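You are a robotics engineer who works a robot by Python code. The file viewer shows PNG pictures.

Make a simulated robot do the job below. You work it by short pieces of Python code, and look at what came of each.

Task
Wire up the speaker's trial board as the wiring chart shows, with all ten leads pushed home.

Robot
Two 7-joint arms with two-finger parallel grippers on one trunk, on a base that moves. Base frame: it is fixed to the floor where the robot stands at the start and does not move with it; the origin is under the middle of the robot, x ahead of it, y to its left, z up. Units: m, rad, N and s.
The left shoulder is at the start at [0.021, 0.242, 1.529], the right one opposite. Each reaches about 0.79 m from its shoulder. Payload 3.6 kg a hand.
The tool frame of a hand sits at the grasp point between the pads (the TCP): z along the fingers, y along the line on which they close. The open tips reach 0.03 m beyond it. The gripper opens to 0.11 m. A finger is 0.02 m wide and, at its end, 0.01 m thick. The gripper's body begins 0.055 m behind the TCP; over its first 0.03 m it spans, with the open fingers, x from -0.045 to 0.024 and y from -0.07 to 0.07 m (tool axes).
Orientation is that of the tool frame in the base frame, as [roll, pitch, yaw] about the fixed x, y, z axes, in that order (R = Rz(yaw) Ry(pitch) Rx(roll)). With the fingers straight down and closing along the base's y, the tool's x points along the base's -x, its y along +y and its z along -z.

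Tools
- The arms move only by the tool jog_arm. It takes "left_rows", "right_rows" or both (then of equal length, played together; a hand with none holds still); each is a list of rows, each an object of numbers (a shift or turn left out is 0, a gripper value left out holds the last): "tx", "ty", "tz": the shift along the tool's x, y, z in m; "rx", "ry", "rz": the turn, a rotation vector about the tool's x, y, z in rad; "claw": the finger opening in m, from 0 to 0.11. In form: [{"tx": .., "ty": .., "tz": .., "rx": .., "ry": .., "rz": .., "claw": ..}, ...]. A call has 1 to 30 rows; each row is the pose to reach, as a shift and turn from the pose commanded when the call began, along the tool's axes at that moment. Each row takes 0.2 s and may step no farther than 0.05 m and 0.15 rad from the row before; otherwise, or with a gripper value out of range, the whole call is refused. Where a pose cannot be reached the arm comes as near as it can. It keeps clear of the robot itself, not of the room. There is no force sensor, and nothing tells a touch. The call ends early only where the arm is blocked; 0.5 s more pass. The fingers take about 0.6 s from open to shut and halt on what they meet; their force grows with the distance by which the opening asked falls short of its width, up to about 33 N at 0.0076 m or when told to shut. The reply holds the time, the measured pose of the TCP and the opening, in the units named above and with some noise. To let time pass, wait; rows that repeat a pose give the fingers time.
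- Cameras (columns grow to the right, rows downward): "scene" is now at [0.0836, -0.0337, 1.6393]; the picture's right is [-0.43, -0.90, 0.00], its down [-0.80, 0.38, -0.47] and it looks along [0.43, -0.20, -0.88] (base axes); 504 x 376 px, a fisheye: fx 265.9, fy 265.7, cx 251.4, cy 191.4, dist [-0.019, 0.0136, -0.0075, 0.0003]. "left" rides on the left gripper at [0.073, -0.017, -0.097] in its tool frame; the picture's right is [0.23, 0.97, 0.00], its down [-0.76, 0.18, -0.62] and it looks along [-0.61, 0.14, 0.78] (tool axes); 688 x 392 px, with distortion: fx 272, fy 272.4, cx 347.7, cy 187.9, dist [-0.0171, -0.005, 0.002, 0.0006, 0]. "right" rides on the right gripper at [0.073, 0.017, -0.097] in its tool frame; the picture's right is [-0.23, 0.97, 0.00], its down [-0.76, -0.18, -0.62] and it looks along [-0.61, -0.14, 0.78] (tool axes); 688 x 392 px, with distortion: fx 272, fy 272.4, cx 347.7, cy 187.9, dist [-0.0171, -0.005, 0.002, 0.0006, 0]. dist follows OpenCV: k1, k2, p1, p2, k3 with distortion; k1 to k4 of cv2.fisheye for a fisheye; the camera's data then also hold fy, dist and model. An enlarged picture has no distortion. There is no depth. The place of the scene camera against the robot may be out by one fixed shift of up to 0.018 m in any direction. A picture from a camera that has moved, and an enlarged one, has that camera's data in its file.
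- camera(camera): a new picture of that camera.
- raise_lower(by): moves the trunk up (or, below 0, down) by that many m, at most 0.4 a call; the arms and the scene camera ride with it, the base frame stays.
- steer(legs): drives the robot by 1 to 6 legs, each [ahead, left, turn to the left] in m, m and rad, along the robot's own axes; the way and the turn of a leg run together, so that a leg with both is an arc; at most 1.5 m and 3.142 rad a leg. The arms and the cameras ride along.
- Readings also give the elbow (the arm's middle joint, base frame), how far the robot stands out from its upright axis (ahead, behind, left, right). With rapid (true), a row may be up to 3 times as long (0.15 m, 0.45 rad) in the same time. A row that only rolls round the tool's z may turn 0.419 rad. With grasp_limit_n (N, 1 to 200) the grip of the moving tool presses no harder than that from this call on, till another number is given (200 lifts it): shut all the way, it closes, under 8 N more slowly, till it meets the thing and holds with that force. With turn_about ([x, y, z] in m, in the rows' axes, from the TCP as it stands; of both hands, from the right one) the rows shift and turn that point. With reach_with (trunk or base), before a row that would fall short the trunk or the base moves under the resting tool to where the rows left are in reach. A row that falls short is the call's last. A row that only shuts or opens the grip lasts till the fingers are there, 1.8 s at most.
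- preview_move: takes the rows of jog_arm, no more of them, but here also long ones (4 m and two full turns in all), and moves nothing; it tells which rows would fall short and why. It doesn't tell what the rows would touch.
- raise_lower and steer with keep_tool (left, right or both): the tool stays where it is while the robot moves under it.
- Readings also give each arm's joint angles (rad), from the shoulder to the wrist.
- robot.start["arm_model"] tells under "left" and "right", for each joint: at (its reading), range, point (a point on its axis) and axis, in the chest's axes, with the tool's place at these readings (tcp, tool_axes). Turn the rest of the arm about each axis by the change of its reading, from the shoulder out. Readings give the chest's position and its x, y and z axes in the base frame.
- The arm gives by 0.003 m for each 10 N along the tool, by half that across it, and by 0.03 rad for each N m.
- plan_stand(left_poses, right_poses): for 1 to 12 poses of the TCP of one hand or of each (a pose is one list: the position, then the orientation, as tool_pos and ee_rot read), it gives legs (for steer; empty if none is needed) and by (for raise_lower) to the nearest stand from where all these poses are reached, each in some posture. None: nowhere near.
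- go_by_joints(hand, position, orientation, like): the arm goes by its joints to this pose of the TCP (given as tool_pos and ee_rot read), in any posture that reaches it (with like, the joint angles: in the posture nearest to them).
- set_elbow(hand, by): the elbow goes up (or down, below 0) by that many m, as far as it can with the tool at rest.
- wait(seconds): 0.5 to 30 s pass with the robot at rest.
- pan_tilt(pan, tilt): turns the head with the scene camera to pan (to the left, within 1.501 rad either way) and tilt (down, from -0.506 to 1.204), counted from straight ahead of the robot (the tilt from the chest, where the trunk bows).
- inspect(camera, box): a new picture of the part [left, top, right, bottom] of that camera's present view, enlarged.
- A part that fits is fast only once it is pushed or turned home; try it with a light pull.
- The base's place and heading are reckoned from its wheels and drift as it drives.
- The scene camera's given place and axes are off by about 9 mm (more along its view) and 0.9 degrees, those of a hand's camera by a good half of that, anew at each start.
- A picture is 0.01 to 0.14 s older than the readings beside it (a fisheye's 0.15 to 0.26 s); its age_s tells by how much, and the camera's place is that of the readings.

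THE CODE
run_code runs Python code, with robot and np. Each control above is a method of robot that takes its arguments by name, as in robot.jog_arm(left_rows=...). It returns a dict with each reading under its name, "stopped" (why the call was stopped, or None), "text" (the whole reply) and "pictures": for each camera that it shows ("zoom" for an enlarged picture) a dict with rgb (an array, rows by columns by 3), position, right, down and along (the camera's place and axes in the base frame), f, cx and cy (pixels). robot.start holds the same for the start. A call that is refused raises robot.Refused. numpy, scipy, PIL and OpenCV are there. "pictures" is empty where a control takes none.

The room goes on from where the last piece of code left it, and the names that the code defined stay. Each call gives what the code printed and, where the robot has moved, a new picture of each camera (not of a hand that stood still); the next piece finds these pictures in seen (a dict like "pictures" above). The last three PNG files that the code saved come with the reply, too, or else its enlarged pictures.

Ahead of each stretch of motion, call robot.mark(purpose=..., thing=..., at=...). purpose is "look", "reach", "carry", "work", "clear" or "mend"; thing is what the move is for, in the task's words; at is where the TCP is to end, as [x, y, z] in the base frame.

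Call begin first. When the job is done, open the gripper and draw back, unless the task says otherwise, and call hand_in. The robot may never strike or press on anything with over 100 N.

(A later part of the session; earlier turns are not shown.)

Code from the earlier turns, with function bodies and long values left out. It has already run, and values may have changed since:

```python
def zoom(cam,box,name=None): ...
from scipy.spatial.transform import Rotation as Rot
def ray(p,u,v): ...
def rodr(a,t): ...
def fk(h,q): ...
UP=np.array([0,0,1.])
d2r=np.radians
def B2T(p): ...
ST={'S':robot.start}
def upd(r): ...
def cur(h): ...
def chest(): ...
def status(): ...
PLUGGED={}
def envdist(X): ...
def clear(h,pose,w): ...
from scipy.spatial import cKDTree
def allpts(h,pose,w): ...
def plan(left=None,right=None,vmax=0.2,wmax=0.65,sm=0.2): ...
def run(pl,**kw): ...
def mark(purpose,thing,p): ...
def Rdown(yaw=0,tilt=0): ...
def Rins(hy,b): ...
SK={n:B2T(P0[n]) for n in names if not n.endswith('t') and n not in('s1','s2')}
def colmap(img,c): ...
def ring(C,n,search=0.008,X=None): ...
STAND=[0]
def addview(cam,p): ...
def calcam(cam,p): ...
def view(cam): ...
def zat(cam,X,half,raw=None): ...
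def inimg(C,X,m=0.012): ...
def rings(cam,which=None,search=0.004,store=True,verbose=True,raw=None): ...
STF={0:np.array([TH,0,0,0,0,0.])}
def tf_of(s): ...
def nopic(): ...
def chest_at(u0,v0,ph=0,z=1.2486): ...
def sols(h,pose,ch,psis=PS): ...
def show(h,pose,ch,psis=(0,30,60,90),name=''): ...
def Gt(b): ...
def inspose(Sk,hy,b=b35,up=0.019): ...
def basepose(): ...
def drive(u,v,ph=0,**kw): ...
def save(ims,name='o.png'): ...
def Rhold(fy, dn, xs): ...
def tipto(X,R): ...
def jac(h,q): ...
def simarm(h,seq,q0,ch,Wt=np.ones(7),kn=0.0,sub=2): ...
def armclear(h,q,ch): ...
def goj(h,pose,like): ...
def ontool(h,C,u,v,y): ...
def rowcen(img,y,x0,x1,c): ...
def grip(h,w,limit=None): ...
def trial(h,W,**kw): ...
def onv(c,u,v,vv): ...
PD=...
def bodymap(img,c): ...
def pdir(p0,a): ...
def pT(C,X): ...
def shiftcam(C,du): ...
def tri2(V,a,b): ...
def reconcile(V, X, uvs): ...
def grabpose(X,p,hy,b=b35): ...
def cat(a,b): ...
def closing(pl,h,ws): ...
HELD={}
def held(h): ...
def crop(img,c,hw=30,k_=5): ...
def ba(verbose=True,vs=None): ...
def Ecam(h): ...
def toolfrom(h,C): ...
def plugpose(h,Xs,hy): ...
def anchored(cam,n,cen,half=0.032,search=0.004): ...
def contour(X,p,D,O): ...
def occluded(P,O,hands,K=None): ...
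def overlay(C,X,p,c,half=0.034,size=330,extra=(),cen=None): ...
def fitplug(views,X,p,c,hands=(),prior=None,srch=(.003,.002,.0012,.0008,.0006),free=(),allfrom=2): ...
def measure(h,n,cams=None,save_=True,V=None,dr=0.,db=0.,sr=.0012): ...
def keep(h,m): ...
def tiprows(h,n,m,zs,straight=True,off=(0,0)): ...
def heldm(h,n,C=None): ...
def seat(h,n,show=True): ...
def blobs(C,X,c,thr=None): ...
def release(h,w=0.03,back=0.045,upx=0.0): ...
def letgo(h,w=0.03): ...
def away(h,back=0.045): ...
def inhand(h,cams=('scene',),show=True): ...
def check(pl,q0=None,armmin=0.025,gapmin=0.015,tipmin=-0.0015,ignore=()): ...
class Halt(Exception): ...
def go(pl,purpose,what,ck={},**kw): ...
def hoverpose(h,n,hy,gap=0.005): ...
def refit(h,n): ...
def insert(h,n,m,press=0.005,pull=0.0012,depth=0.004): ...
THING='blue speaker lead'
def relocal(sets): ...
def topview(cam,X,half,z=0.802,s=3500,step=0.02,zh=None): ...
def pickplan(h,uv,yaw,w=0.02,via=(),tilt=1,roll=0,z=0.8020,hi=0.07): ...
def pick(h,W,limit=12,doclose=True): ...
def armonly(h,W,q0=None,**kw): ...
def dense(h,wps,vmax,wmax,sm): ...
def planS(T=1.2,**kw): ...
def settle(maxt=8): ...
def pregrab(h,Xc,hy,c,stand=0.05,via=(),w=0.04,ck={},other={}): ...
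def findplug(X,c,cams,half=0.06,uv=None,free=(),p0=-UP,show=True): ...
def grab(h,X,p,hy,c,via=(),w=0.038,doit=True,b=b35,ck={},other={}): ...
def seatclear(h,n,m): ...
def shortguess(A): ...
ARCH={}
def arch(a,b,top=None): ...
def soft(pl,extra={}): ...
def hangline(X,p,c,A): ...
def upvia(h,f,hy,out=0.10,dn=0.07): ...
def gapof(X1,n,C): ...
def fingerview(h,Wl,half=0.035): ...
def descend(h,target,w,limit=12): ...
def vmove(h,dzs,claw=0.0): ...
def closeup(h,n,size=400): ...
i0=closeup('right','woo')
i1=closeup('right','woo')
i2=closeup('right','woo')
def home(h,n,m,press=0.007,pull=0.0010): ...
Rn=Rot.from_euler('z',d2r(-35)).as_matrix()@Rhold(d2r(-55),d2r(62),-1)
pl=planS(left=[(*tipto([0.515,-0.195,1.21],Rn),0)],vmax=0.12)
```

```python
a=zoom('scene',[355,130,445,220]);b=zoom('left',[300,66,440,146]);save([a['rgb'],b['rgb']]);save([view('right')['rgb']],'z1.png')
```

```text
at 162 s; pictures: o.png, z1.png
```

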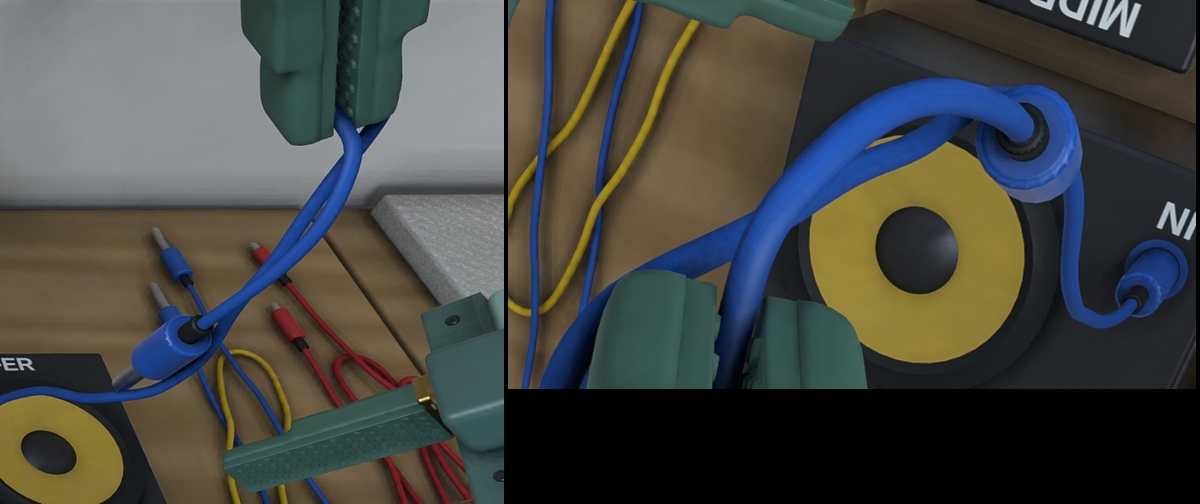

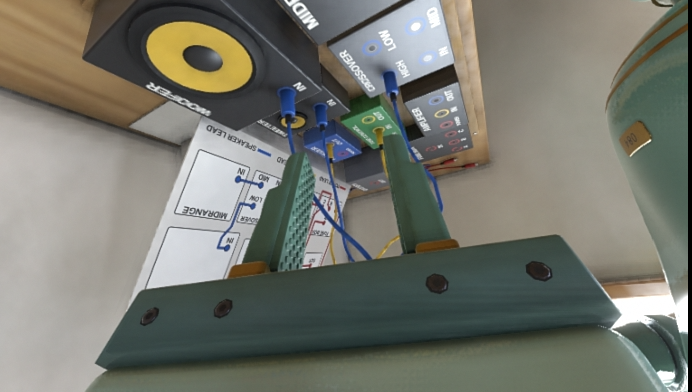

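```python
P,R=cur('left');tip=P+R[:,2]*0.028
Rn=R@rodr(UP,d2r(50));print(Rn[:,0],Rn[:,2])
pl=planS(left=[(*tipto(tip+[0,-0.015,0.032],Rn),0)],vmax=0.12);soft(pl)
go(pl,'mend',THING);upd(robot.wait(seconds=1.5))
save([zoom('scene',[320,90,480,270])['rgb'],zoom('left',[240,0,560,182])['rgb']])
```

```text
[-0.6425  0.6785 -0.3562] [-0.0026 -0.4667 -0.8844]
left soft {}
left OK 15 rows  | arm (0.186, 'sill') margin 0.04 j2 err 0.0000 q [ 1.64 -0.37 -0.82  1.23  2.09 -2.24  1.41] E [0.46 0.11 1.26]
gap 0.118
left end err mm [-1.3  1.2  0.3] deg [ 0.03 -0.34 -0.18] w 0.0036
at 167 s; pictures: scene, left, o.png
```

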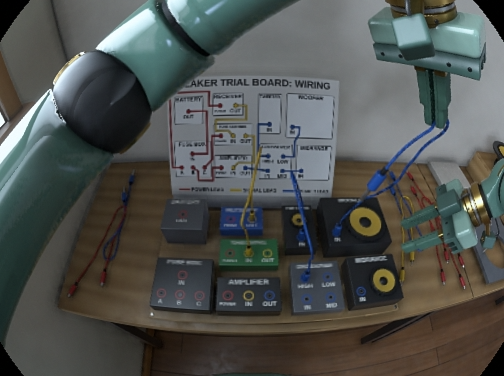

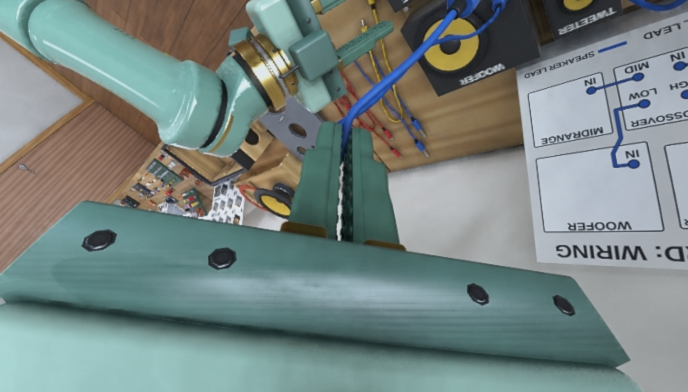

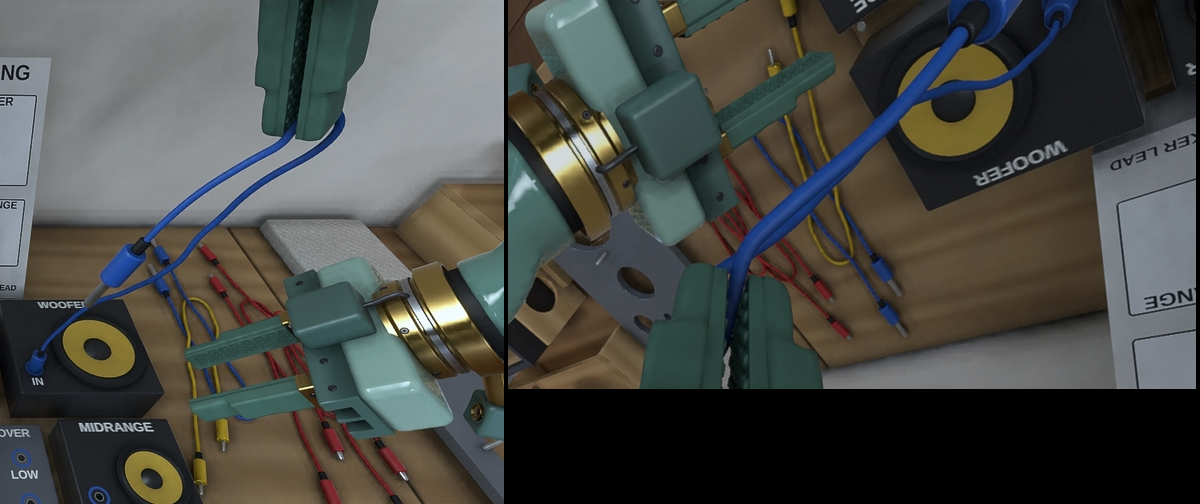

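```python
Cv=[calcam('scene',view('scene')),calcam('left',view('left'))];Xc,e=tri2(Cv,(377,180),(465,3));print(Xc,e)
pregrab('right',Xc,d2r(-115),'b',stand=0.05,via=[(*inspose([0.47,-0.27,1.07],d2r(-112)),0.04)])
f2=findplug(Xc,'b',['scene','right'],half=0.05)
```

```text
[ 0.5148 -0.1607  1.1389] 0.00087232828463962
right OK 10 rows  | arm (0.285, 'midc') margin 0.15 j4 err 0.0000 q [ 1.06  1.13 -0.49  2.34  2.33 -1.82  0.56] E [ 0.31 -0.52  1.19]
gap 0.001
Traceback (most recent call last):
  File "code87", line 3, in <module>
    pregrab('right',Xc,d2r(-115),'b',stand=0.05,via=[(*inspose([0.47,-0.27,1.07],d2r(-112)),0.04)])
    ~~~~~~~^^^^^^^^^^^^^^^^^^^^^^^^^^^^^^^^^^^^^^^^^^^^^^^^^^^^^^^^^^^^^^^^^^^^^^^^^^^^^^^^^^^^^^^^
  File "code64", line 5, in pregrab
    go(plan(**other,**{h:list(via)+[(g[0]-ap*stand,g[1],w)]}),'reach',THING,ck)
    ~~^^^^^^^^^^^^^^^^^^^^^^^^^^^^^^^^^^^^^^^^^^^^^^^^^^^^^^^^^^^^^^^^^^^^^^^^^
  File "code55", line 23, in go
    if not check(pl,**ck): raise Halt('check failed, nothing moved')
                           ^^^^^^^^^^^^^^^^^^^^^^^^^^^^^^^^^^^^^^^^^
Halt: check failed, nothing moved
at 167 s; pictures: none, as the robot has not moved
```

```python
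Rn=Rhold(d2r(-95),d2r(15),-1);tipA=np.array([0.55,-0.185,1.22]);Xc=tipA+Rn[:,0]*0.048+Rn[:,2]*0.005-UP*0.105
g=grabpose(Xc-UP*0.015,-UP,d2r(-112));ap=g[1][:,2]*[1,1,0.4];ap/=np.linalg.norm(ap)
pl=planS(left=[(*tipto(tipA,Rn),0)],right=[(*cur('right'),0.04,0.03),(g[0]-ap*0.06,g[1],0.04,0.6)],vmax=0.15);soft(pl);go(pl,'reach',THING)
upd(robot.wait(seconds=1.0))
f2=findplug(Xc,'b',['scene','right'],half=0.05)
```

```text
left soft {}
right soft {}
left OK 19 rows  | arm (0.18, 'fuse') margin 0.12 j2 err 0.0000 q [ 1.05 -0.07 -0.67  1.66  1.77 -1.4   1.53] E [0.44 0.2  1.09]
right OK 19 rows  | arm (0.284, 'midc') margin 0.17 j4 err 0.0000 q [ 0.8   1.3  -0.31  2.35  2.36 -1.69  0.28] E [ 0.26 -0.54  1.2 ]
gap 0.069
left end err mm [-0.2 -1.4  0.3] deg [-0.03  0.01  0.04] w 0.0036
right end err mm [-0.7  0.5 -0.4] deg [ 0.07 -0.15  0.07] w 0.04
plug [ 0.5012 -0.1714  1.1079] [-0.168  0.017 -0.986] [82, 83] 0.76 ray gap 1.2 mm
at 173 s; pictures: scene, right, left, o.png
```

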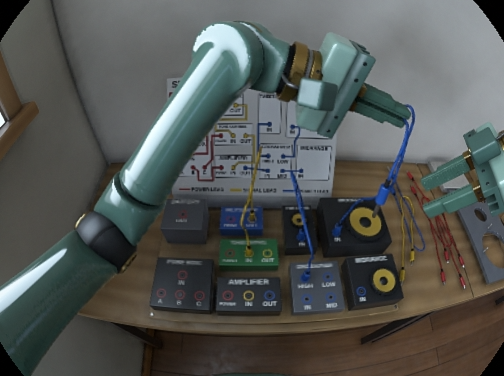

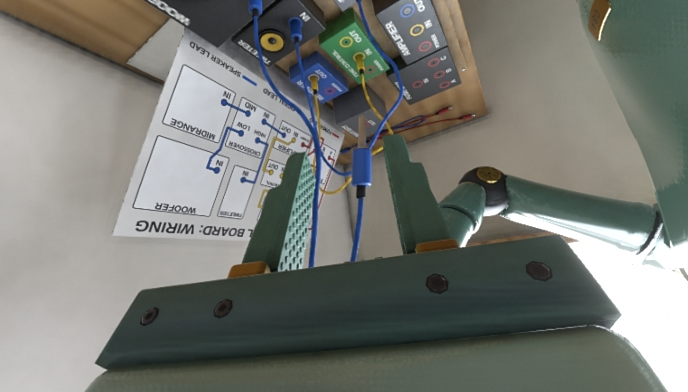

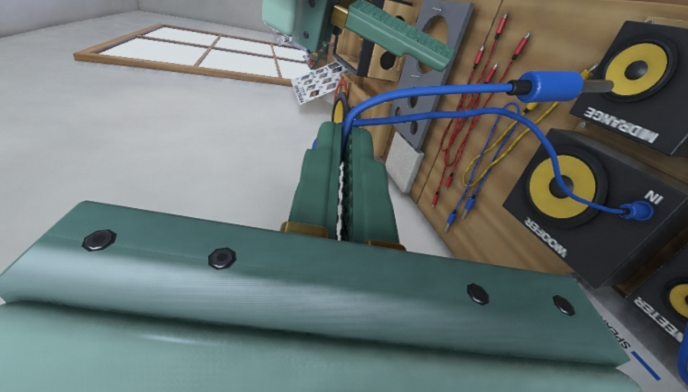

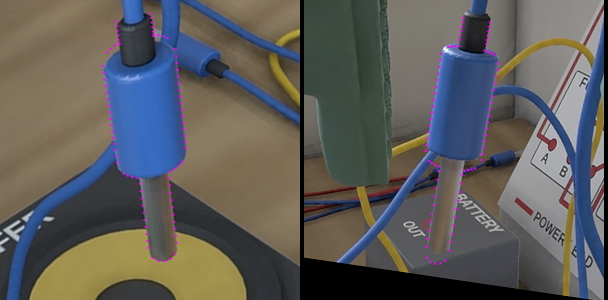

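```python
f2=findplug(f2[0]+[0,0,0.015],'b',['scene','right'],half=0.05)
Cl_,Cr_=calcam('left',view('left')),calcam('right',view('right'))
g=grabpose(*f2,d2r(-112))
# long strand: line in the right view, points in the left view
def online(Ca,a1,a2,Cb,q):
    n=np.cross(ray(Ca,*a1),ray(Ca,*a2));d=ray(Cb,*q);return B2T(Cb['position']+d*((Ca['position']-Cb['position'])@n)/(d@n))
for q in[(400,119),(450,115),(490,110),(520,117),(540,135)]:
    Y=online(Cr_,(318,170),(314,250),Cl_,q);print(Y,'in grasp frame',g[1].T@(Y-g[0]))
```

```text
plug [ 0.5011 -0.1715  1.1077] [-0.167  0.016 -0.986] [84, 81] 0.75 ray gap 1.4 mm
[ 0.5371 -0.1963  1.1859] in grasp frame [-0.0253 -0.0294 -0.0409]
[ 0.5313 -0.1967  1.1543] in grasp frame [-0.0061 -0.0294 -0.0151]
[ 0.5253 -0.1981  1.126 ] in grasp frame [ 0.0122 -0.029   0.0073]
[ 0.5255 -0.1933  1.1051] in grasp frame [ 0.0196 -0.0308  0.0273]
[ 0.532  -0.183   1.0936] in grasp frame [ 0.0153 -0.0347  0.0431]
at 173 s; pictures: o.png
```

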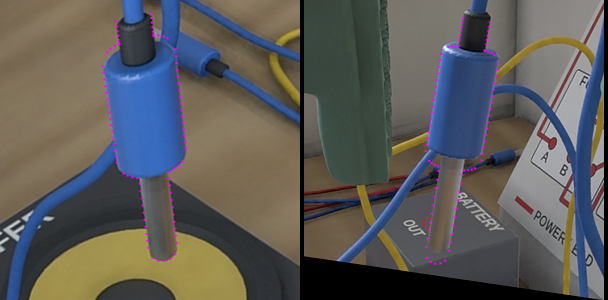

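```python
Vv=[calcam(c,zat(c,f2[0],0.045)) for c in('scene','right','left')]
save([overlay(C,*f2,'b',half=0.04,size=420) for C in Vv])
print(fitplug(Vv[1:],f2[0]-f2[1]*0.002,f2[1],'b',free=('L','Lp','rb')))
```

```text
{'L': 28.17, 'Lp': 29.82, 'rb': 7.46}
(array([ 0.5008, -0.1718,  1.1101]), array([-0.1692,  0.016 , -0.9854]), [85, 85], 0.6566532671283101)
at 173 s; pictures: o.png
```

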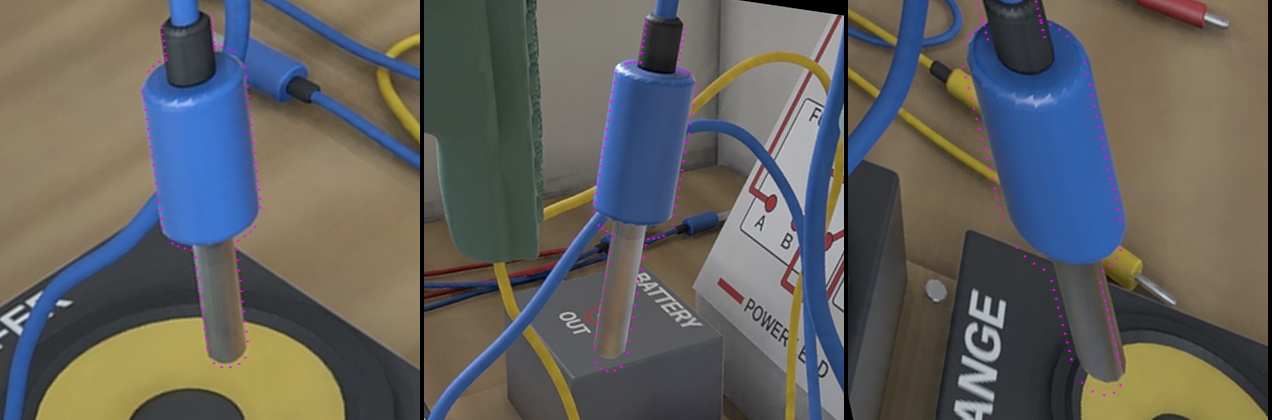

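```python
_fit=fitplug
LAST={}
def fitL(W,Xs,p,c,hands):
    import io,contextlib
    buf=io.StringIO()
    with contextlib.redirect_stdout(buf): o=fitplug(W,Xs,p,c,hands,free=('L',),srch=(.003,.003,.003,.002,.001,.0007),allfrom=0)
    L=eval(buf.getvalue().strip())['L']/1000;return o,L
_findplug=findplug
def findplug(X,c,cams,**kw):
    show=kw.pop('show',True);PD[c]['L']={'y':.028,'b':.029,'r':.029}[c]
    Xs,p=_findplug(X,c,cams,show=False,**kw);W=ST['W'];hands=[(cur(h),ST['S'][h+'_grip_width']) for h in cams if h!='scene']
    (Xs,p,n,r),L=fitL(W,Xs,p,c,hands);PD[c]['L']=float(np.clip(L,.024,.034));print('  with L %.1f:'%(L*1000),Xs,p.round(3),round(r,2))
    if show: save([overlay(C,Xs,p,c,half=0.03+PD[c]['Lp']*.35,size=300) for C in W])
    return Xs,p
f2=findplug(f2[0]+[0,0,0.015],'b',['scene','right'],half=0.05)
grab('right',*f2,d2r(-112),'b',w=0.028);inhand('right')
```

```text
plug [ 0.5012 -0.1715  1.1076] [-0.167  0.017 -0.986] [85, 81] 0.7 ray gap 1.6 mm
  with L 28.2: [ 0.5012 -0.1715  1.1076] [-0.168  0.017 -0.986] 0.64
right OK 11 rows  | arm (0.29, 'midc') margin 0.17 j4 err 0.0000 q [ 1.05  1.   -0.62  2.23  2.34 -1.86  0.57] E [ 0.34 -0.49  1.16]
gap 0.003
Traceback (most recent call last):
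  File "code91", line 17, in <module>
    grab('right',*f2,d2r(-112),'b',w=0.028);inhand('right')
    ~~~~^^^^^^^^^^^^^^^^^^^^^^^^^^^^^^^^^^^
  File "code66", line 7, in grab
    go(pl,'reach',THING,ck,grasp_limit_n=200);P,R=cur(h);HELD[h]=dict(X=(R.T@(X-P)+g[1].T@(X-g[0]))/2*[1,0,1],p=np.array([np.sin(b),0,np.cos(b)]),c=c)
    ~~^^^^^^^^^^^^^^^^^^^^^^^^^^^^^^^^^^^^^^^
  File "code55", line 23, in go
    if not check(pl,**ck): raise Halt('check failed, nothing moved')
                           ^^^^^^^^^^^^^^^^^^^^^^^^^^^^^^^^^^^^^^^^^
Halt: check failed, nothing moved
at 173 s; pictures: o.png
```

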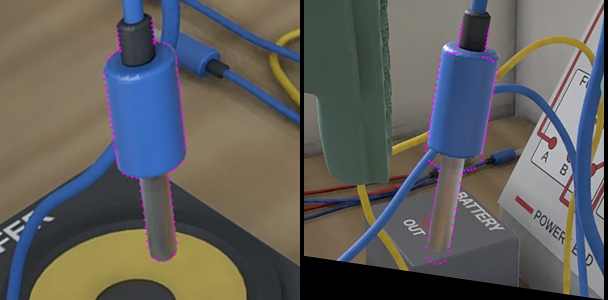

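```python
f2=(np.array([0.5009,-0.1717,1.1098]),f2[1]);PD['b']['L']=0.0282
for hy,bb in[(-112,42),(-125,40),(-125,44),(-95,42)]:
    print(hy,bb,end=' ');grab('right',*f2,d2r(hy),'b',w=0.028,doit=False,b=d2r(bb))
```

```text
-112 42 right OK 11 rows  | arm (0.294, 'midc') margin 0.17 j4 err 0.0000 q [ 0.91  1.05 -0.51  2.26  2.28 -1.7   0.44] E [ 0.32 -0.5   1.15]
gap 0.013
-125 40 right OK 12 rows  | arm (0.303, 'midc') margin 0.15 j4 err 0.0000 q [ 0.98  1.06 -0.57  2.36  2.15 -1.72  0.76] E [ 0.32 -0.5   1.16]
gap 0.015
-125 44 right OK 12 rows  | arm (0.306, 'midc') margin 0.12 j4 err 0.0000 q [ 0.89  1.1  -0.5   2.39  2.09 -1.61  0.69] E [ 0.31 -0.51  1.16]
gap 0.021
-95 42 right OK 12 rows  | arm (0.274, 'midc') margin 0.17 j4 err 0.0000 q [ 0.94  0.98 -0.53  2.11  2.5  -1.84  0.17] E [ 0.34 -0.49  1.14]
gap 0.007
at 173 s; pictures: none, as the robot has not moved
```

```python
grab('right',*f2,d2r(-125),'b',w=0.028,b=d2r(40),ck=dict(gapmin=0.012));inhand('right')
PL,RL=cur('left');hv=hoverpose('right','xL',d2r(-112))
park=(np.array([0.57,0.33,0.96]),Rdown(d2r(0),d2r(12)))
ST['wleft']=0.02
WL=[(PL-RL[:,2]*0.06+[0,0,0.0],RL,0.02),(np.array([0.60,0.06,1.23]),Rhold(d2r(-55),d2r(15),-1)@rodr(UP,d2r(35)),0.02),(np.array([0.62,0.24,1.12]),Rdown(0,d2r(60)),0.02),(*park,0.02)]
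pl=plan(left=WL,right=[(*cur('right'),0),(*cur('right'),0,0.02),(hv[0]+[0,-0.01,0.05],hv[1],0),(*hv,0,0.5)]);print(check(pl,gapmin=0.012));soft(pl);ST['wleft']=0
```

```text
right OK 12 rows  | arm (0.303, 'midc') margin 0.15 j4 err 0.0000 q [ 0.98  1.06 -0.57  2.36  2.15 -1.72  0.76] E [ 0.32 -0.5   1.16]
gap 0.015
right end err mm [-1.6  1.  -1.3] deg [-0.17  0.41 -0.29] w 0.0132
in hand [0.0127 0.0001 0.034 ] [0.643 0.005 0.766] [55] 0.7
left BAD 27 rows  | arm (-0.023, 'lwall') margin 0.13 j4 err 0.0000 q [ 0.63  0.97 -0.6   1.99  1.63 -1.99  1.33] E [0.3  0.49 1.1 ]
right OK 27 rows tip:0.028/plug_xH@25 | arm (0.146, 'midc') margin 0.13 j4 err 0.0000 q [ 0.23  0.88 -0.53  2.16  1.46 -1.25 -0.12] E [ 0.23 -0.47  1.04]
gap 0.017
False
left soft {}
right soft {'tw-xH': '0.034@26'}
at 175 s; pictures: scene, right, o.png
```

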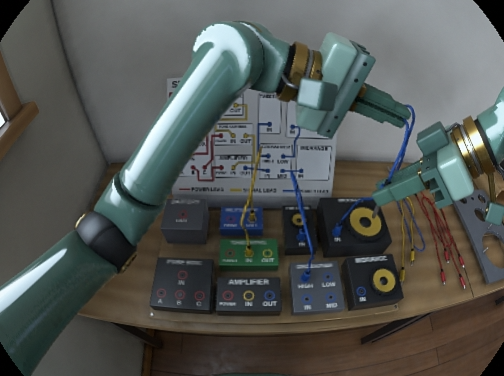

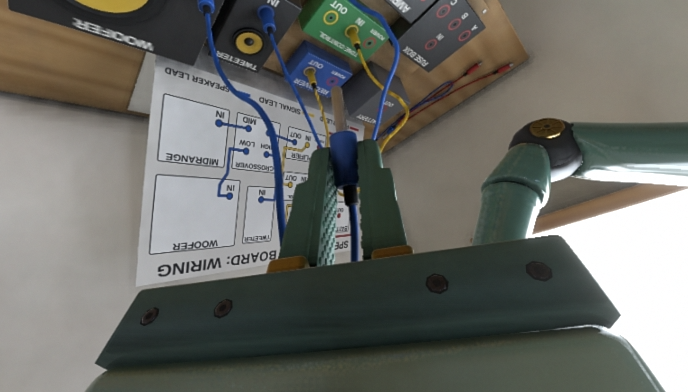

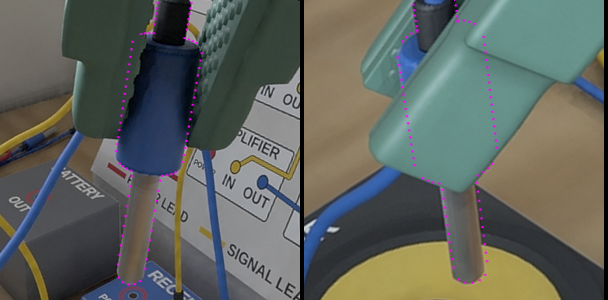

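```python
letgo('left',0.02)
WL=[(PL-RL[:,2]*0.06,RL,0.02),(np.array([0.58,0.02,1.25]),Rhold(d2r(-60),d2r(15),-1)@rodr(UP,d2r(25)),0.02)]
pl=plan(left=WL,right=[(*cur('right'),0,0.025),(hv[0]+[0,-0.01,0.05],hv[1],0),(*hv,0,0.5)])
go(pl,'carry',THING+' to CROSSOVER LOW',dict(gapmin=0.012))
m=measure('right','xL',['right','scene']);seatclear('right','xL',m)
save([topview('scene',(0.66,0.42),0.24,s=2000,zh=0.2,step=0.05)[:,200:760]],'z1.png')
```

```text
left width 0.0205 t 176.0
left OK 16 rows  | arm (0.108, 'sill') margin 0.29 j4 err 0.0000 q [ 0.94  0.36 -0.49  2.22  1.43 -1.47  1.72] E [0.42 0.34 1.07]
right OK 16 rows tip:0.028/plug_xH@15 | arm (0.146, 'midc') margin 0.14 j4 err 0.0000 q [ 0.23  0.88 -0.53  2.16  1.46 -1.25 -0.12] E [ 0.23 -0.47  1.04]
gap 0.017
left end err mm [-1.1  0.9  1.1] deg [-0.26  0.05  0.25] w 0.0205
right end err mm [ 1.7 -1.8  0.5] deg [ 0.1  -0.23 -0.11] w 0.0132
right ring 1.00 shift mm [-1.2 -0.9  1.1]; scene ring 0.84 shift mm [ 0.7 -0.6  0. ]; 
 hand only tip [ 1.7  -1.29  7.44] | all tip [ 2.11 -0.48  7.06] shoulder [ 2.   -0.66 37.16] p [ 0.004  0.006 -1.   ] [43, 31] 0.76 inhand [0.0123 0.     0.0347] b 39.6
at home: {'tip': (0.006, 'xo'), 'finger': (0.0211, 'mid'), 'body': (0.0411, 'midc'), 'cam': (0.0166, 'midc'), 'wrist': (0.0716, 'midc')}
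at 180 s; pictures: scene, right, left, o.png, z1.png
```

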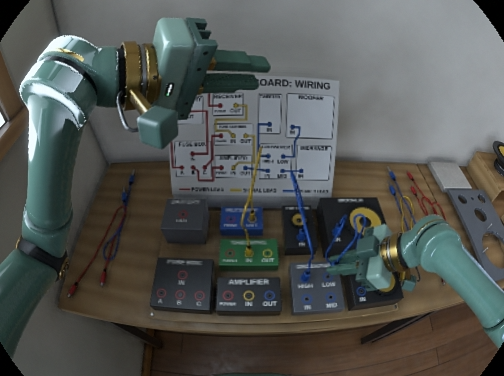

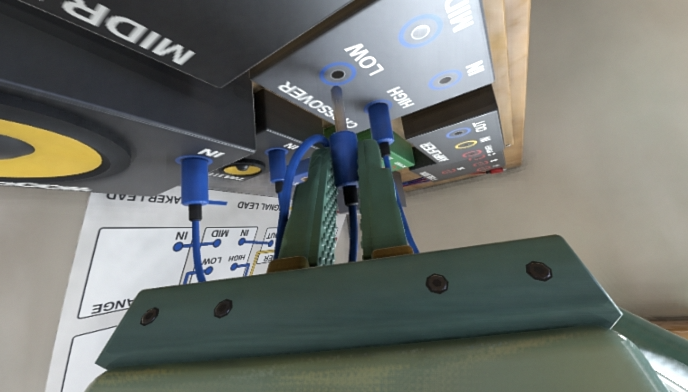

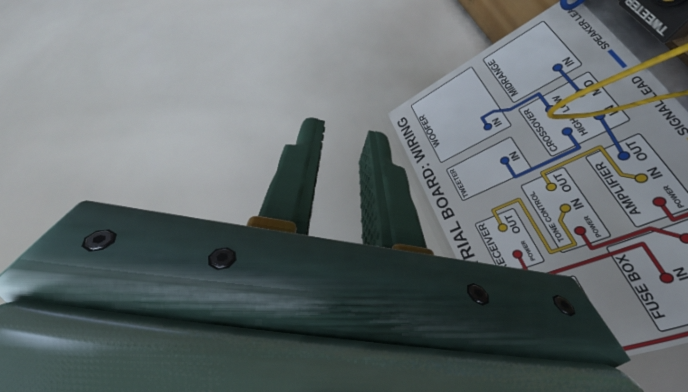

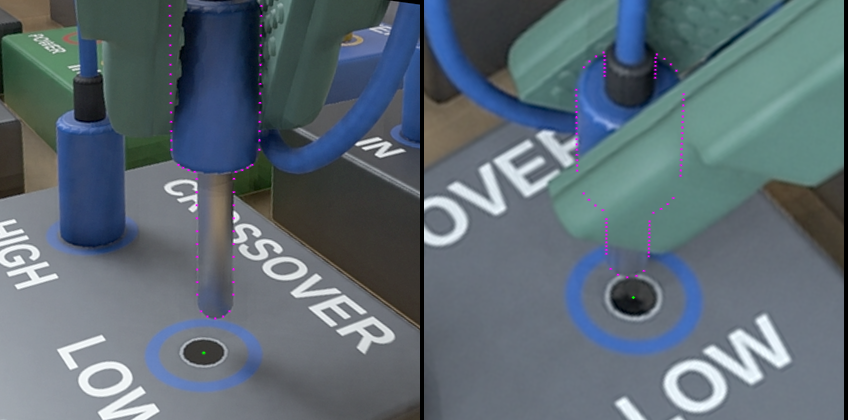

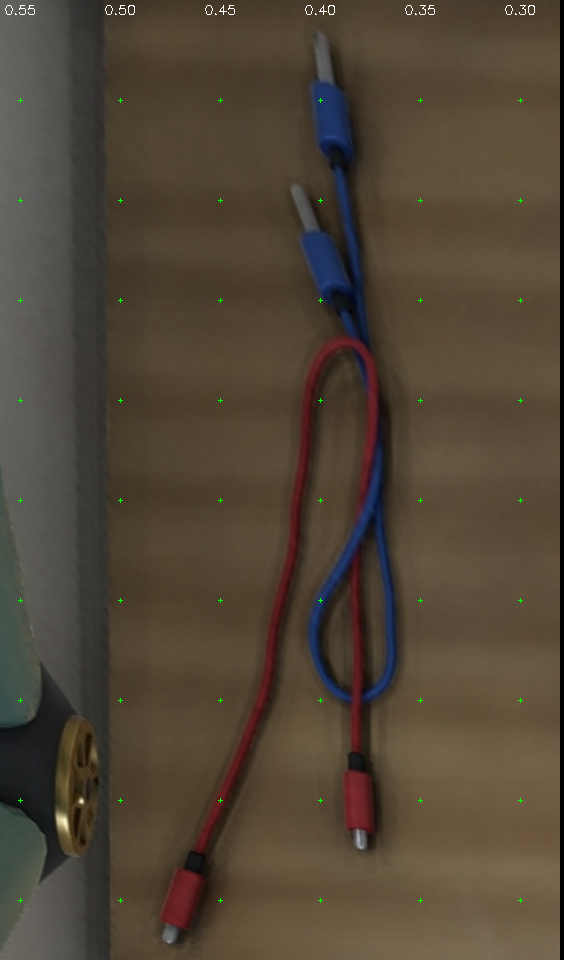

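```python
insert('right','xL',m)
save([zoom('scene',[270,160,410,310])['rgb']],'z1.png')
```

```text
right ring 0.87 shift mm [-0.5 -0.1  0.7]; 
 entered: tip [ 0.15  0.23 -4.26] slip [0.01 0.06 0.12]
right ring 0.49 shift mm [0.7 1.4 0. ]; 
 pressed: gap -0.08 slip [-0.01  0.08  0.15]
right ring 0.52 shift mm [0.9 0.7 0. ]; 
 pulled: gap -0.08
xL HOME
at 184 s; pictures: scene, right, o.png, z1.png
```

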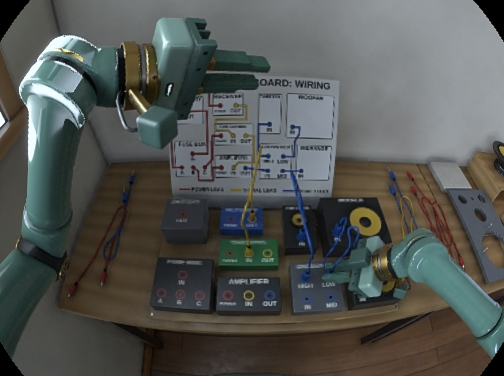

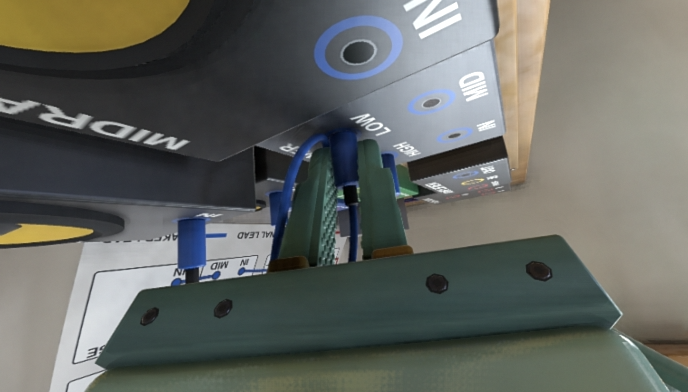

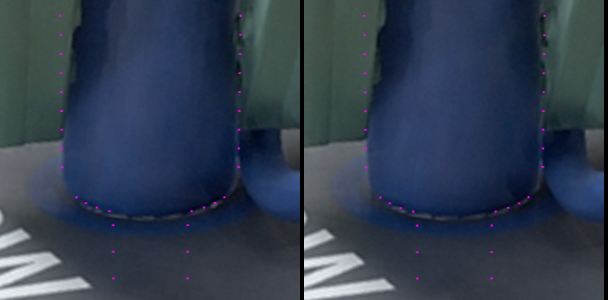

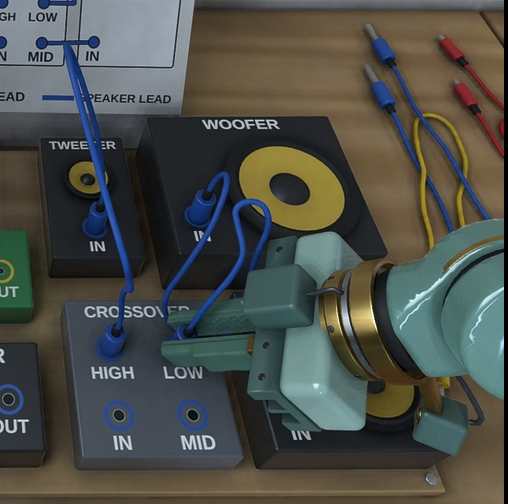

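```python
def likeq(h,pose,psi,ch=None):
    s=[x for x in sols(h,pose,ch or chest(),d2r([psi])) if x[2][5]<0 and -1.2<x[2][0]<2.2]
    return min(s,key=lambda x:np.abs(x[2]-np.array(ST['S'][h+'_joint angles'])).sum())[2] if s else None
def jcheck(h,q1,w=0.03,ch=None,q0=None):
    ch=ch or chest();q0=np.array(ST['S'][h+'_joint angles']) if q0 is None else q0;seq=[];am=[];o='left' if h=='right' else 'right';gap=[];HO=cKDTree(allpts(o,cur(o),0.04));aO=armclear(o,np.array(ST['S'][o+'_joint angles']),ch)
    for t in np.linspace(0,1,16):
        q=q0+t*(q1-q0);p,R,P,A=fk(h,q);pp=(ch[0]+ch[1]@p,ch[1]@R);seq.append((*pp,w));a=armclear(h,q,ch);am.append(a[:2]);Hh=allpts(h,pp,w)
        gap.append(min(HO.query(Hh)[0].min(),(HO.query(a[2])[0]-a[3]).min(),(cKDTree(Hh).query(aO[2])[0]-aO[3]).min()))
    hc=min(min(clear(h,s[:2],w).values()) for s in seq);print(h,'by joints: arm',min(am),'hand',hc,'gap %.3f'%min(gap),'q',q1.round(2),'mid',seq[8][0].round(2));soft({h:seq})
    return min(am)[0]>0.035 and hc[0]>0.03 and min(gap)>0.04
def gojoints(h,pose,psi,purpose):
    q=likeq(h,pose,psi)
    if q is None or not jcheck(h,q): raise Halt('joint path refused')
    mark(purpose,THING,pose[0]);r=goj(h,pose,q)
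    if r['stopped']: raise Halt('stopped')
letgo('right',0.027)
pl=plan(right=away('right',0.06)+[(*inspose([0.44,-0.2,0.95],d2r(-118)),0.04)]);go(pl,'clear',THING,dict(ignore=['xL']))
ARCH['woo-xL']=np.r_[np.linspace([0.6,-0.187,0.91],[0.55,-0.2,1.0],8),np.linspace([0.55,-0.2,1.0],[0.51,-0.15,0.87],8),np.linspace([0.505,-0.16,0.88],[0.51,-0.2,1.0],8)]
for k_,fr in(('tw-xH',(0.505,-0.108)),('recO-toneI',(0.569,0.013))):
    A_=ARCH[k_];wgt=np.exp(-((A_[:,2]-0.99)/0.06)**2)*(np.arange(50)>25);A_[:,0]-=0.035*wgt;A_[:,1]+=0.02*wgt
THING='red power lead'
chn=chest_at(0.08,0.06);du=np.array([0.08,0.06,0])-np.array([*basepose()[:2],0]);print(du,cur('right')[0]+du,cur('left')[0]+du)
for nm,pp in(('grab',inspose([0.55,0.19,0.96],d2r(-140))),('bat',inspose(SK['bat'],d2r(-140))),('grab2',inspose([0.52,0.17,1.07],d2r(-135))),('fI',inspose(SK['fI'],d2r(-135)))): show('right',pp,chn,(0,20,40),nm)
save([zoom('scene',[270,160,410,310])['rgb']])
```

```text
right width 0.0276 t 184.7
right BAD 9 rows tip:0.006/xo@0 finger:0.020/mid@1 cam:0.018/midc@0 | arm (0.115, 'midc') margin 0.00 j4 err 0.0031 q [ 0.04  1.25 -0.32  2.51  1.48 -1.19  0.2 ] E [ 0.2  -0.53  1.14]
gap 0.303
Traceback (most recent call last):
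  File "code96", line 18, in <module>
    pl=plan(right=away('right',0.06)+[(*inspose([0.44,-0.2,0.95],d2r(-118)),0.04)]);go(pl,'clear',THING,dict(ignore=['xL']))
                                                                                    ~~^^^^^^^^^^^^^^^^^^^^^^^^^^^^^^^^^^^^^^
  File "code55", line 23, in go
    if not check(pl,**ck): raise Halt('check failed, nothing moved')
                           ^^^^^^^^^^^^^^^^^^^^^^^^^^^^^^^^^^^^^^^^^
Halt: check failed, nothing moved
at 185 s; pictures: scene, right
```

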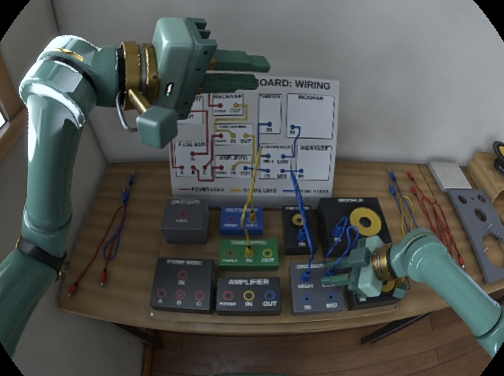

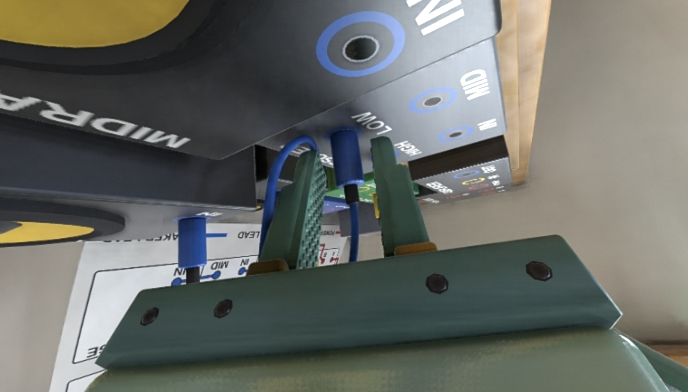

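```python
pl=plan(right=away('right',0.06)+[(*inspose([0.468,-0.225,0.95],d2r(-110)),0.04)]);go(pl,'clear',THING,dict(ignore=['xL']))
ARCH['woo-xL']=np.r_[np.linspace([0.6,-0.187,0.91],[0.55,-0.2,1.0],8),np.linspace([0.55,-0.2,1.0],[0.51,-0.15,0.87],8),np.linspace([0.505,-0.16,0.88],[0.51,-0.2,1.0],8)]
for k_ in('tw-xH','recO-toneI'):
    A_=ARCH[k_];wgt=np.exp(-((A_[:,2]-0.99)/0.06)**2)*(np.arange(50)>25);A_[:,0]-=0.035*wgt;A_[:,1]+=0.02*wgt
THING='red power lead'
chn=chest_at(0.08,0.06);du=np.array([0.08,0.06,0])-np.array([*basepose()[:2],0]);print(du,cur('right')[0]+du,cur('left')[0]+du)
for nm,pp in(('grab',inspose([0.55,0.19,0.96],d2r(-140))),('bat',inspose(SK['bat'],d2r(-140))),('grab2',inspose([0.52,0.17,1.07],d2r(-135))),('fI',inspose(SK['fI'],d2r(-135)))): show('right',pp,chn,(0,20,40),nm)
save([zoom('scene',[270,160,410,310])['rgb']])
```

```text
right OK 9 rows tip:0.006/xo@0 finger:0.021/mid@1 cam:0.018/midc@0 | arm (0.115, 'midc') margin 0.16 j4 err 0.0000 q [ 0.12  1.25 -0.3   2.35  1.75 -1.24 -0.12] E [ 0.21 -0.53  1.14]
gap 0.308
right end err mm [ 1.7 -0.3 -0.1] deg [ 0.18 -0.03  0.01] w 0.0397
[-0.0452  0.058   0.    ] [ 0.4208 -0.1775  0.9845] [0.5342 0.0783 1.2516]
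grab right
   psi  20 m 0.18 [ 0.67 -0.22 -0.82  1.66  2.67  1.95  2.75] E [ 0.32 -0.09  1.01]
   psi  20 m 0.18 [ 0.67 -0.22 -0.82  1.66  0.8  -1.95  0.88] E [ 0.32 -0.09  1.01]
   psi  40 m 0.33 [ 0.87 -0.07 -1.03  1.66  0.97 -1.85  1.09] E [ 0.36 -0.14  1.04]
bat right
   psi   0 m 0.03 [ 0.67 -0.37 -0.43  1.19  2.75  1.48  2.55] E [ 0.31 -0.06  1.02]
   psi   0 m 0.03 [ 0.67 -0.37 -0.43  1.19  0.47 -1.48  0.27] E [ 0.31 -0.06  1.02]
   psi  20 m 0.19 [ 0.77 -0.21 -0.69  1.19  0.67 -1.45  0.47] E [ 0.34 -0.1   1.03]
   psi  40 m 0.32 [ 0.91 -0.08 -0.97  1.19  0.85 -1.36  0.64] E [ 0.37 -0.13  1.05]
grab2 right
   psi  20 m 0.13 [ 0.81 -0.27 -0.72  1.88  2.42  2.53  2.35] E [ 0.35 -0.08  1.04]
   psi  20 m 0.13 [ 0.81 -0.27 -0.72  1.88  1.3  -2.53  1.23] E [ 0.35 -0.08  1.04]
   psi  40 m 0.31 [ 1.01 -0.09 -0.9   1.88  1.41 -2.3   1.34] E [ 0.39 -0.13  1.07]
fI right
   psi   0 m 0.19 [ 0.26 -0.21 -0.66  1.71  2.66  1.62  2.54] E [ 0.21 -0.1   0.95]
   psi   0 m 0.19 [ 0.26 -0.21 -0.66  1.71  0.49 -1.62  0.36] E [ 0.21 -0.1   0.95]
   psi  20 m 0.03 [ 0.44 -0.03 -0.88  1.71  2.83  1.59  2.83] E [ 0.26 -0.15  0.96]
   psi  20 m 0.38 [ 0.44 -0.03 -0.88  1.71  0.64 -1.59  0.63] E [ 0.26 -0.15  0.96]
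   psi  40 m 0.51 [ 0.65  0.11 -1.13  1.71  0.75 -1.51  0.87] E [ 0.31 -0.19  0.99]
at 187 s; pictures: scene, right, o.png
```

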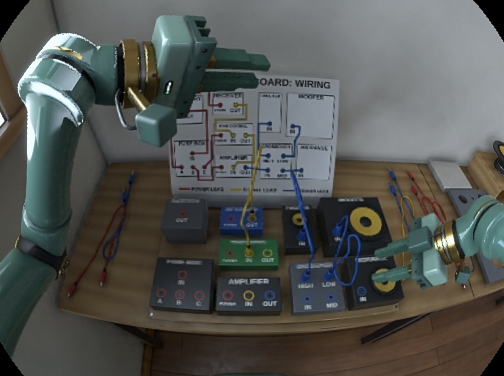

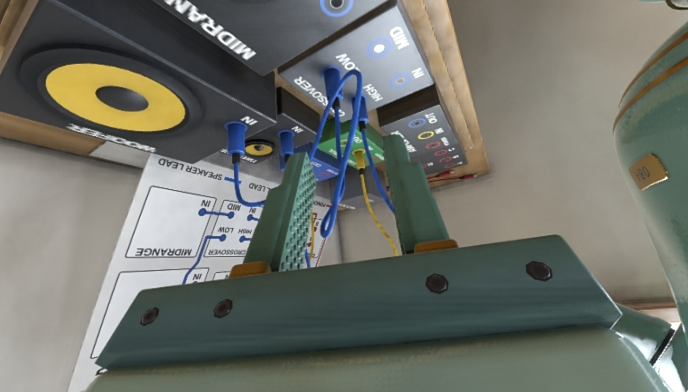

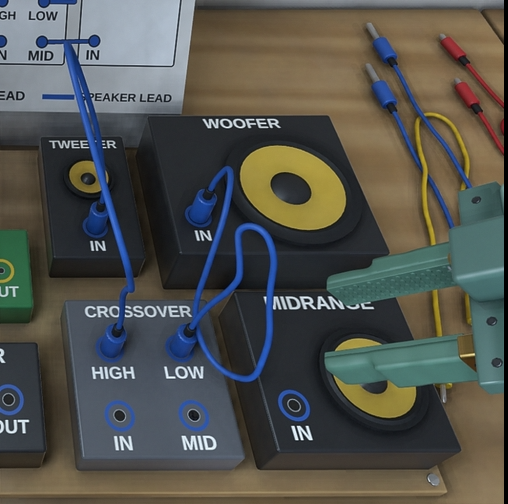

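```python
def drive(u,v,ph=0,via=(),**kw):
    u0,v0,a0=basepose();legs=[]
    for (u1,v1,a1) in list(via)+[(u,v,ph)]:
        th=a1-a0;d=Rot.from_euler('z',-a0-th/2).as_matrix()@[u1-u0,v1-v0,0];d/=np.sinc(th/2/np.pi);legs.append([float(d[0]),float(d[1]),float(th)]);u0,v0,a0=u1,v1,a1
    r=upd(robot.steer(legs=legs,**kw));n=max(STF)+1;STF[n]=STF[STAND[0]].copy();STAND[0]=n;print('base',np.round(basepose(),3))
    if r['stopped']: raise Halt('stopped')
ARCH['woo-xL']=np.r_[np.linspace([0.6,-0.187,0.91],[0.57,-0.19,0.98],6),np.linspace([0.57,-0.19,0.98],[0.47,-0.18,0.88],10),np.linspace([0.465,-0.185,0.885],[0.50,-0.195,1.0],10),np.linspace([0.505,-0.16,0.88],[0.52,-0.18,1.0],8)]
mark('reach',THING,[0.53,0.08,1.25]);drive(0.075,0.055,via=[(0.08,0.005,0)])
relocal({'scene':['A','C','ampI','xM','bat','recP','mid']})
Wp=pickplan('left',(0.575,0.4245),-8,w=0.02,hi=0.07)
q=likeq('left',Wp[0][:2],5);print(jcheck('left',q))
wait_r=inspose([0.47,0.11,0.96],d2r(-140));q=likeq('right',wait_r,25);print(jcheck('right',q));status();nopic()
```

```text
base [0.076 0.056 0.   ]
scene {'A': (-0.5, -0.0), 'C': (-0.5, -0.3), 'ampI': (-0.4, -0.3), 'xM': (-0.2, -0.4), 'bat': (-0.2, 0.1), 'recP': (-0.3, -0.2), 'mid': (-0.2, -0.4)}
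rms 0.53 fingers 0.33 [0.0098 0.001  0.0302] {'scene': [-5.0, -4.6, 8.6, -1.8, 1.4, -1.3], 'right': [-0.5, -4.4, -3.6, 4.5, 7.6, -11.8], 'left': [3.6, 3.8, 5.6, 4.6, -6.7, -1.3]} stand [-0.2929 -0.0018  0.      0.      0.     -0.    ]
left by joints: arm (0.042, 'sill') hand (0.028, 'sill') gap 0.309 q [ 0.6   0.22  0.16  1.49  1.25 -2.67  0.8 ] mid [0.65 0.27 1.08]
left soft {}
False
right by joints: arm (0.128, 'mid') hand (0.0372, 'amp') gap 0.067 q [ 0.54  0.03 -0.89  2.13  1.01 -2.22  1.14] mid [ 0.44 -0.06  0.92]
right soft {'tw-xH': '0.003@9', 'woo-xL': '0.025@4'}
True
t 189.2 chest [0.1132 0.0569 1.2459] ypr [-0.3  5.7  0. ] out [0.482, 0.323, 0.405, 0.61]
left [0.5307 0.0709 1.2514] z [ 0.482 -0.838 -0.256] x [-0.841 -0.359 -0.406] w 0.0205 q [ 0.95  0.35 -0.48  2.22  1.43 -1.48  1.74] E [0.376 0.388 1.068]
right [ 0.4141 -0.184   0.9832] z [ 0.201  0.54  -0.817] x [-0.285 -0.766 -0.576] w 0.0397 q [ 0.12  1.24 -0.28  2.35  1.76 -1.25 -0.12] E [ 0.159 -0.476  1.134]
at 189 s; pictures: scene, right, left, n.png
```

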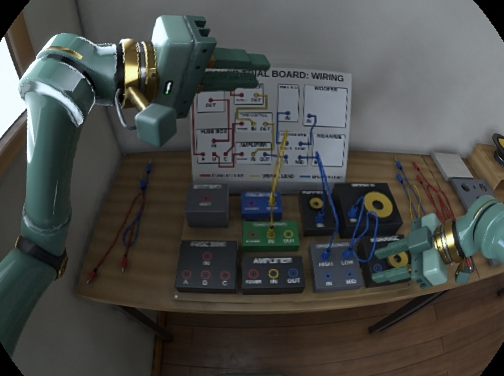

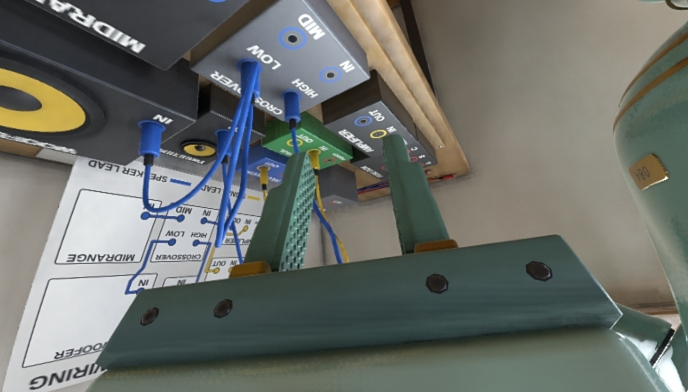

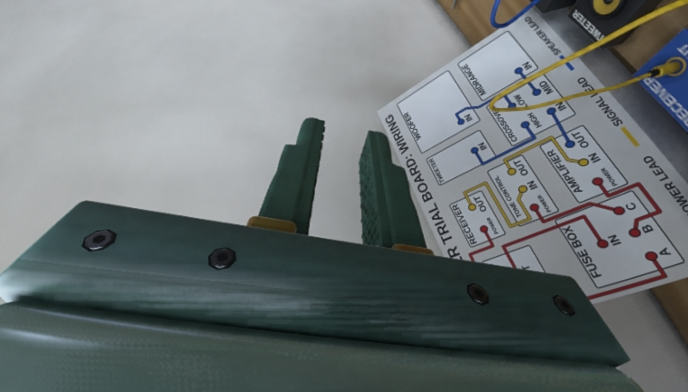

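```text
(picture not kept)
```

```python
gojoints('left',(np.array([0.575,0.36,0.93]),Rdown(d2r(-8),d2r(12))),0,'reach')
Wp=pickplan('left',(0.575,0.4245),-8,w=0.02,hi=0.05)
wait_r=inspose([0.49,0.12,0.97],d2r(-140))
WR=[(*inspose([0.42,-0.05,0.96],d2r(-125)),0.04),(*inspose([0.44,0.06,0.97],d2r(-135)),0.04),(*wait_r,0.04)]
pl=plan(left=Wp[:1],right=WR);soft(pl);print(check(pl))
save([topview('scene',(0.56,0.42),0.07),topview('left',(0.62,0.42),0.07)])
```

```text
left by joints: arm (0.063, 'sill') hand (0.072, 'sill') gap 0.309 q [ 0.52  0.08  0.14  1.76  1.18 -2.63  0.84] mid [0.63 0.22 1.11]
left soft {}
left soft {}
right soft {'tw-xH': '0.022@4', 'woo-xL': '0.039@0'}
left OK 13 rows  | arm (0.059, 'sill') margin 0.24 j6 err 0.0000 q [ 0.57  0.25  0.12  1.45  1.18 -2.52  0.71] E [0.3  0.38 0.99]
right OK 13 rows  | arm (0.116, 'mid') margin 0.01 j4 err 0.0000 q [ 0.78  0.12 -1.03  2.06  1.12 -2.09  1.28] E [ 0.34 -0.2   1.01]
gap 0.194
True
at 191 s; pictures: scene, left, o.png
```

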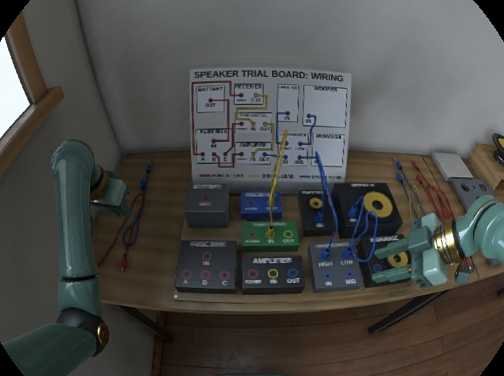

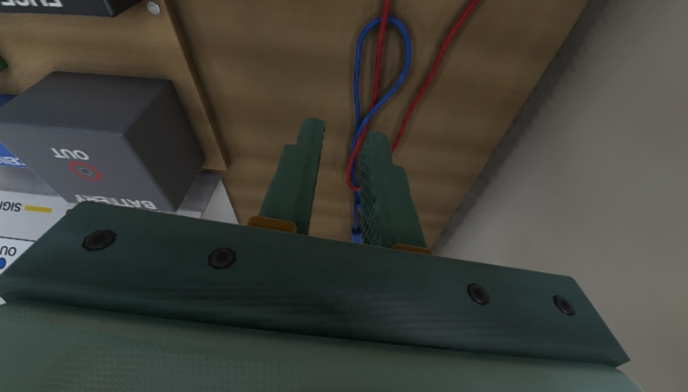

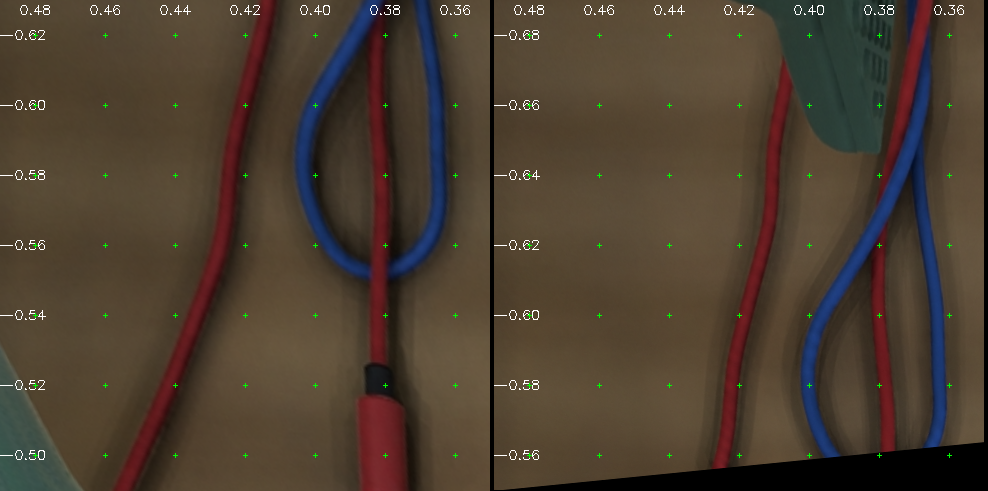

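```python
Wp=pickplan('left',(0.607,0.4172),-13,w=0.016,hi=0.025)
WR=[(*inspose([0.43,-0.05,0.955],d2r(-125)),0.04),(*inspose([0.445,0.06,0.965],d2r(-135)),0.04),(*wait_r,0.04)]
pl=plan(left=[(Wp[0][0]+[0,0,0.025],Wp[0][1],0.016),Wp[0]+(0.5,)],right=WR);go(pl,'reach',THING)
save([fingerview('left',Wp[1])])
```

```text
left OK 13 rows tip:0.025/table@12 | arm (0.067, 'sill') margin 0.24 j6 err 0.0000 q [ 0.66  0.29 -0.01  1.23  1.06 -2.24  0.49] E [0.32 0.39 1.01]
right OK 13 rows  | arm (0.115, 'mid') margin 0.04 j4 err 0.0000 q [ 0.77  0.11 -1.02  2.06  1.12 -2.1   1.27] E [ 0.34 -0.2   1.01]
gap 0.193
left end err mm [0.6 0.7 1.1] deg [0.48 0.15 0.36] w 0.0158
right end err mm [0.3 0.3 1.1] deg [0.06 0.12 0.34] w 0.0397
at 194 s; pictures: scene, right, left, o.png
```

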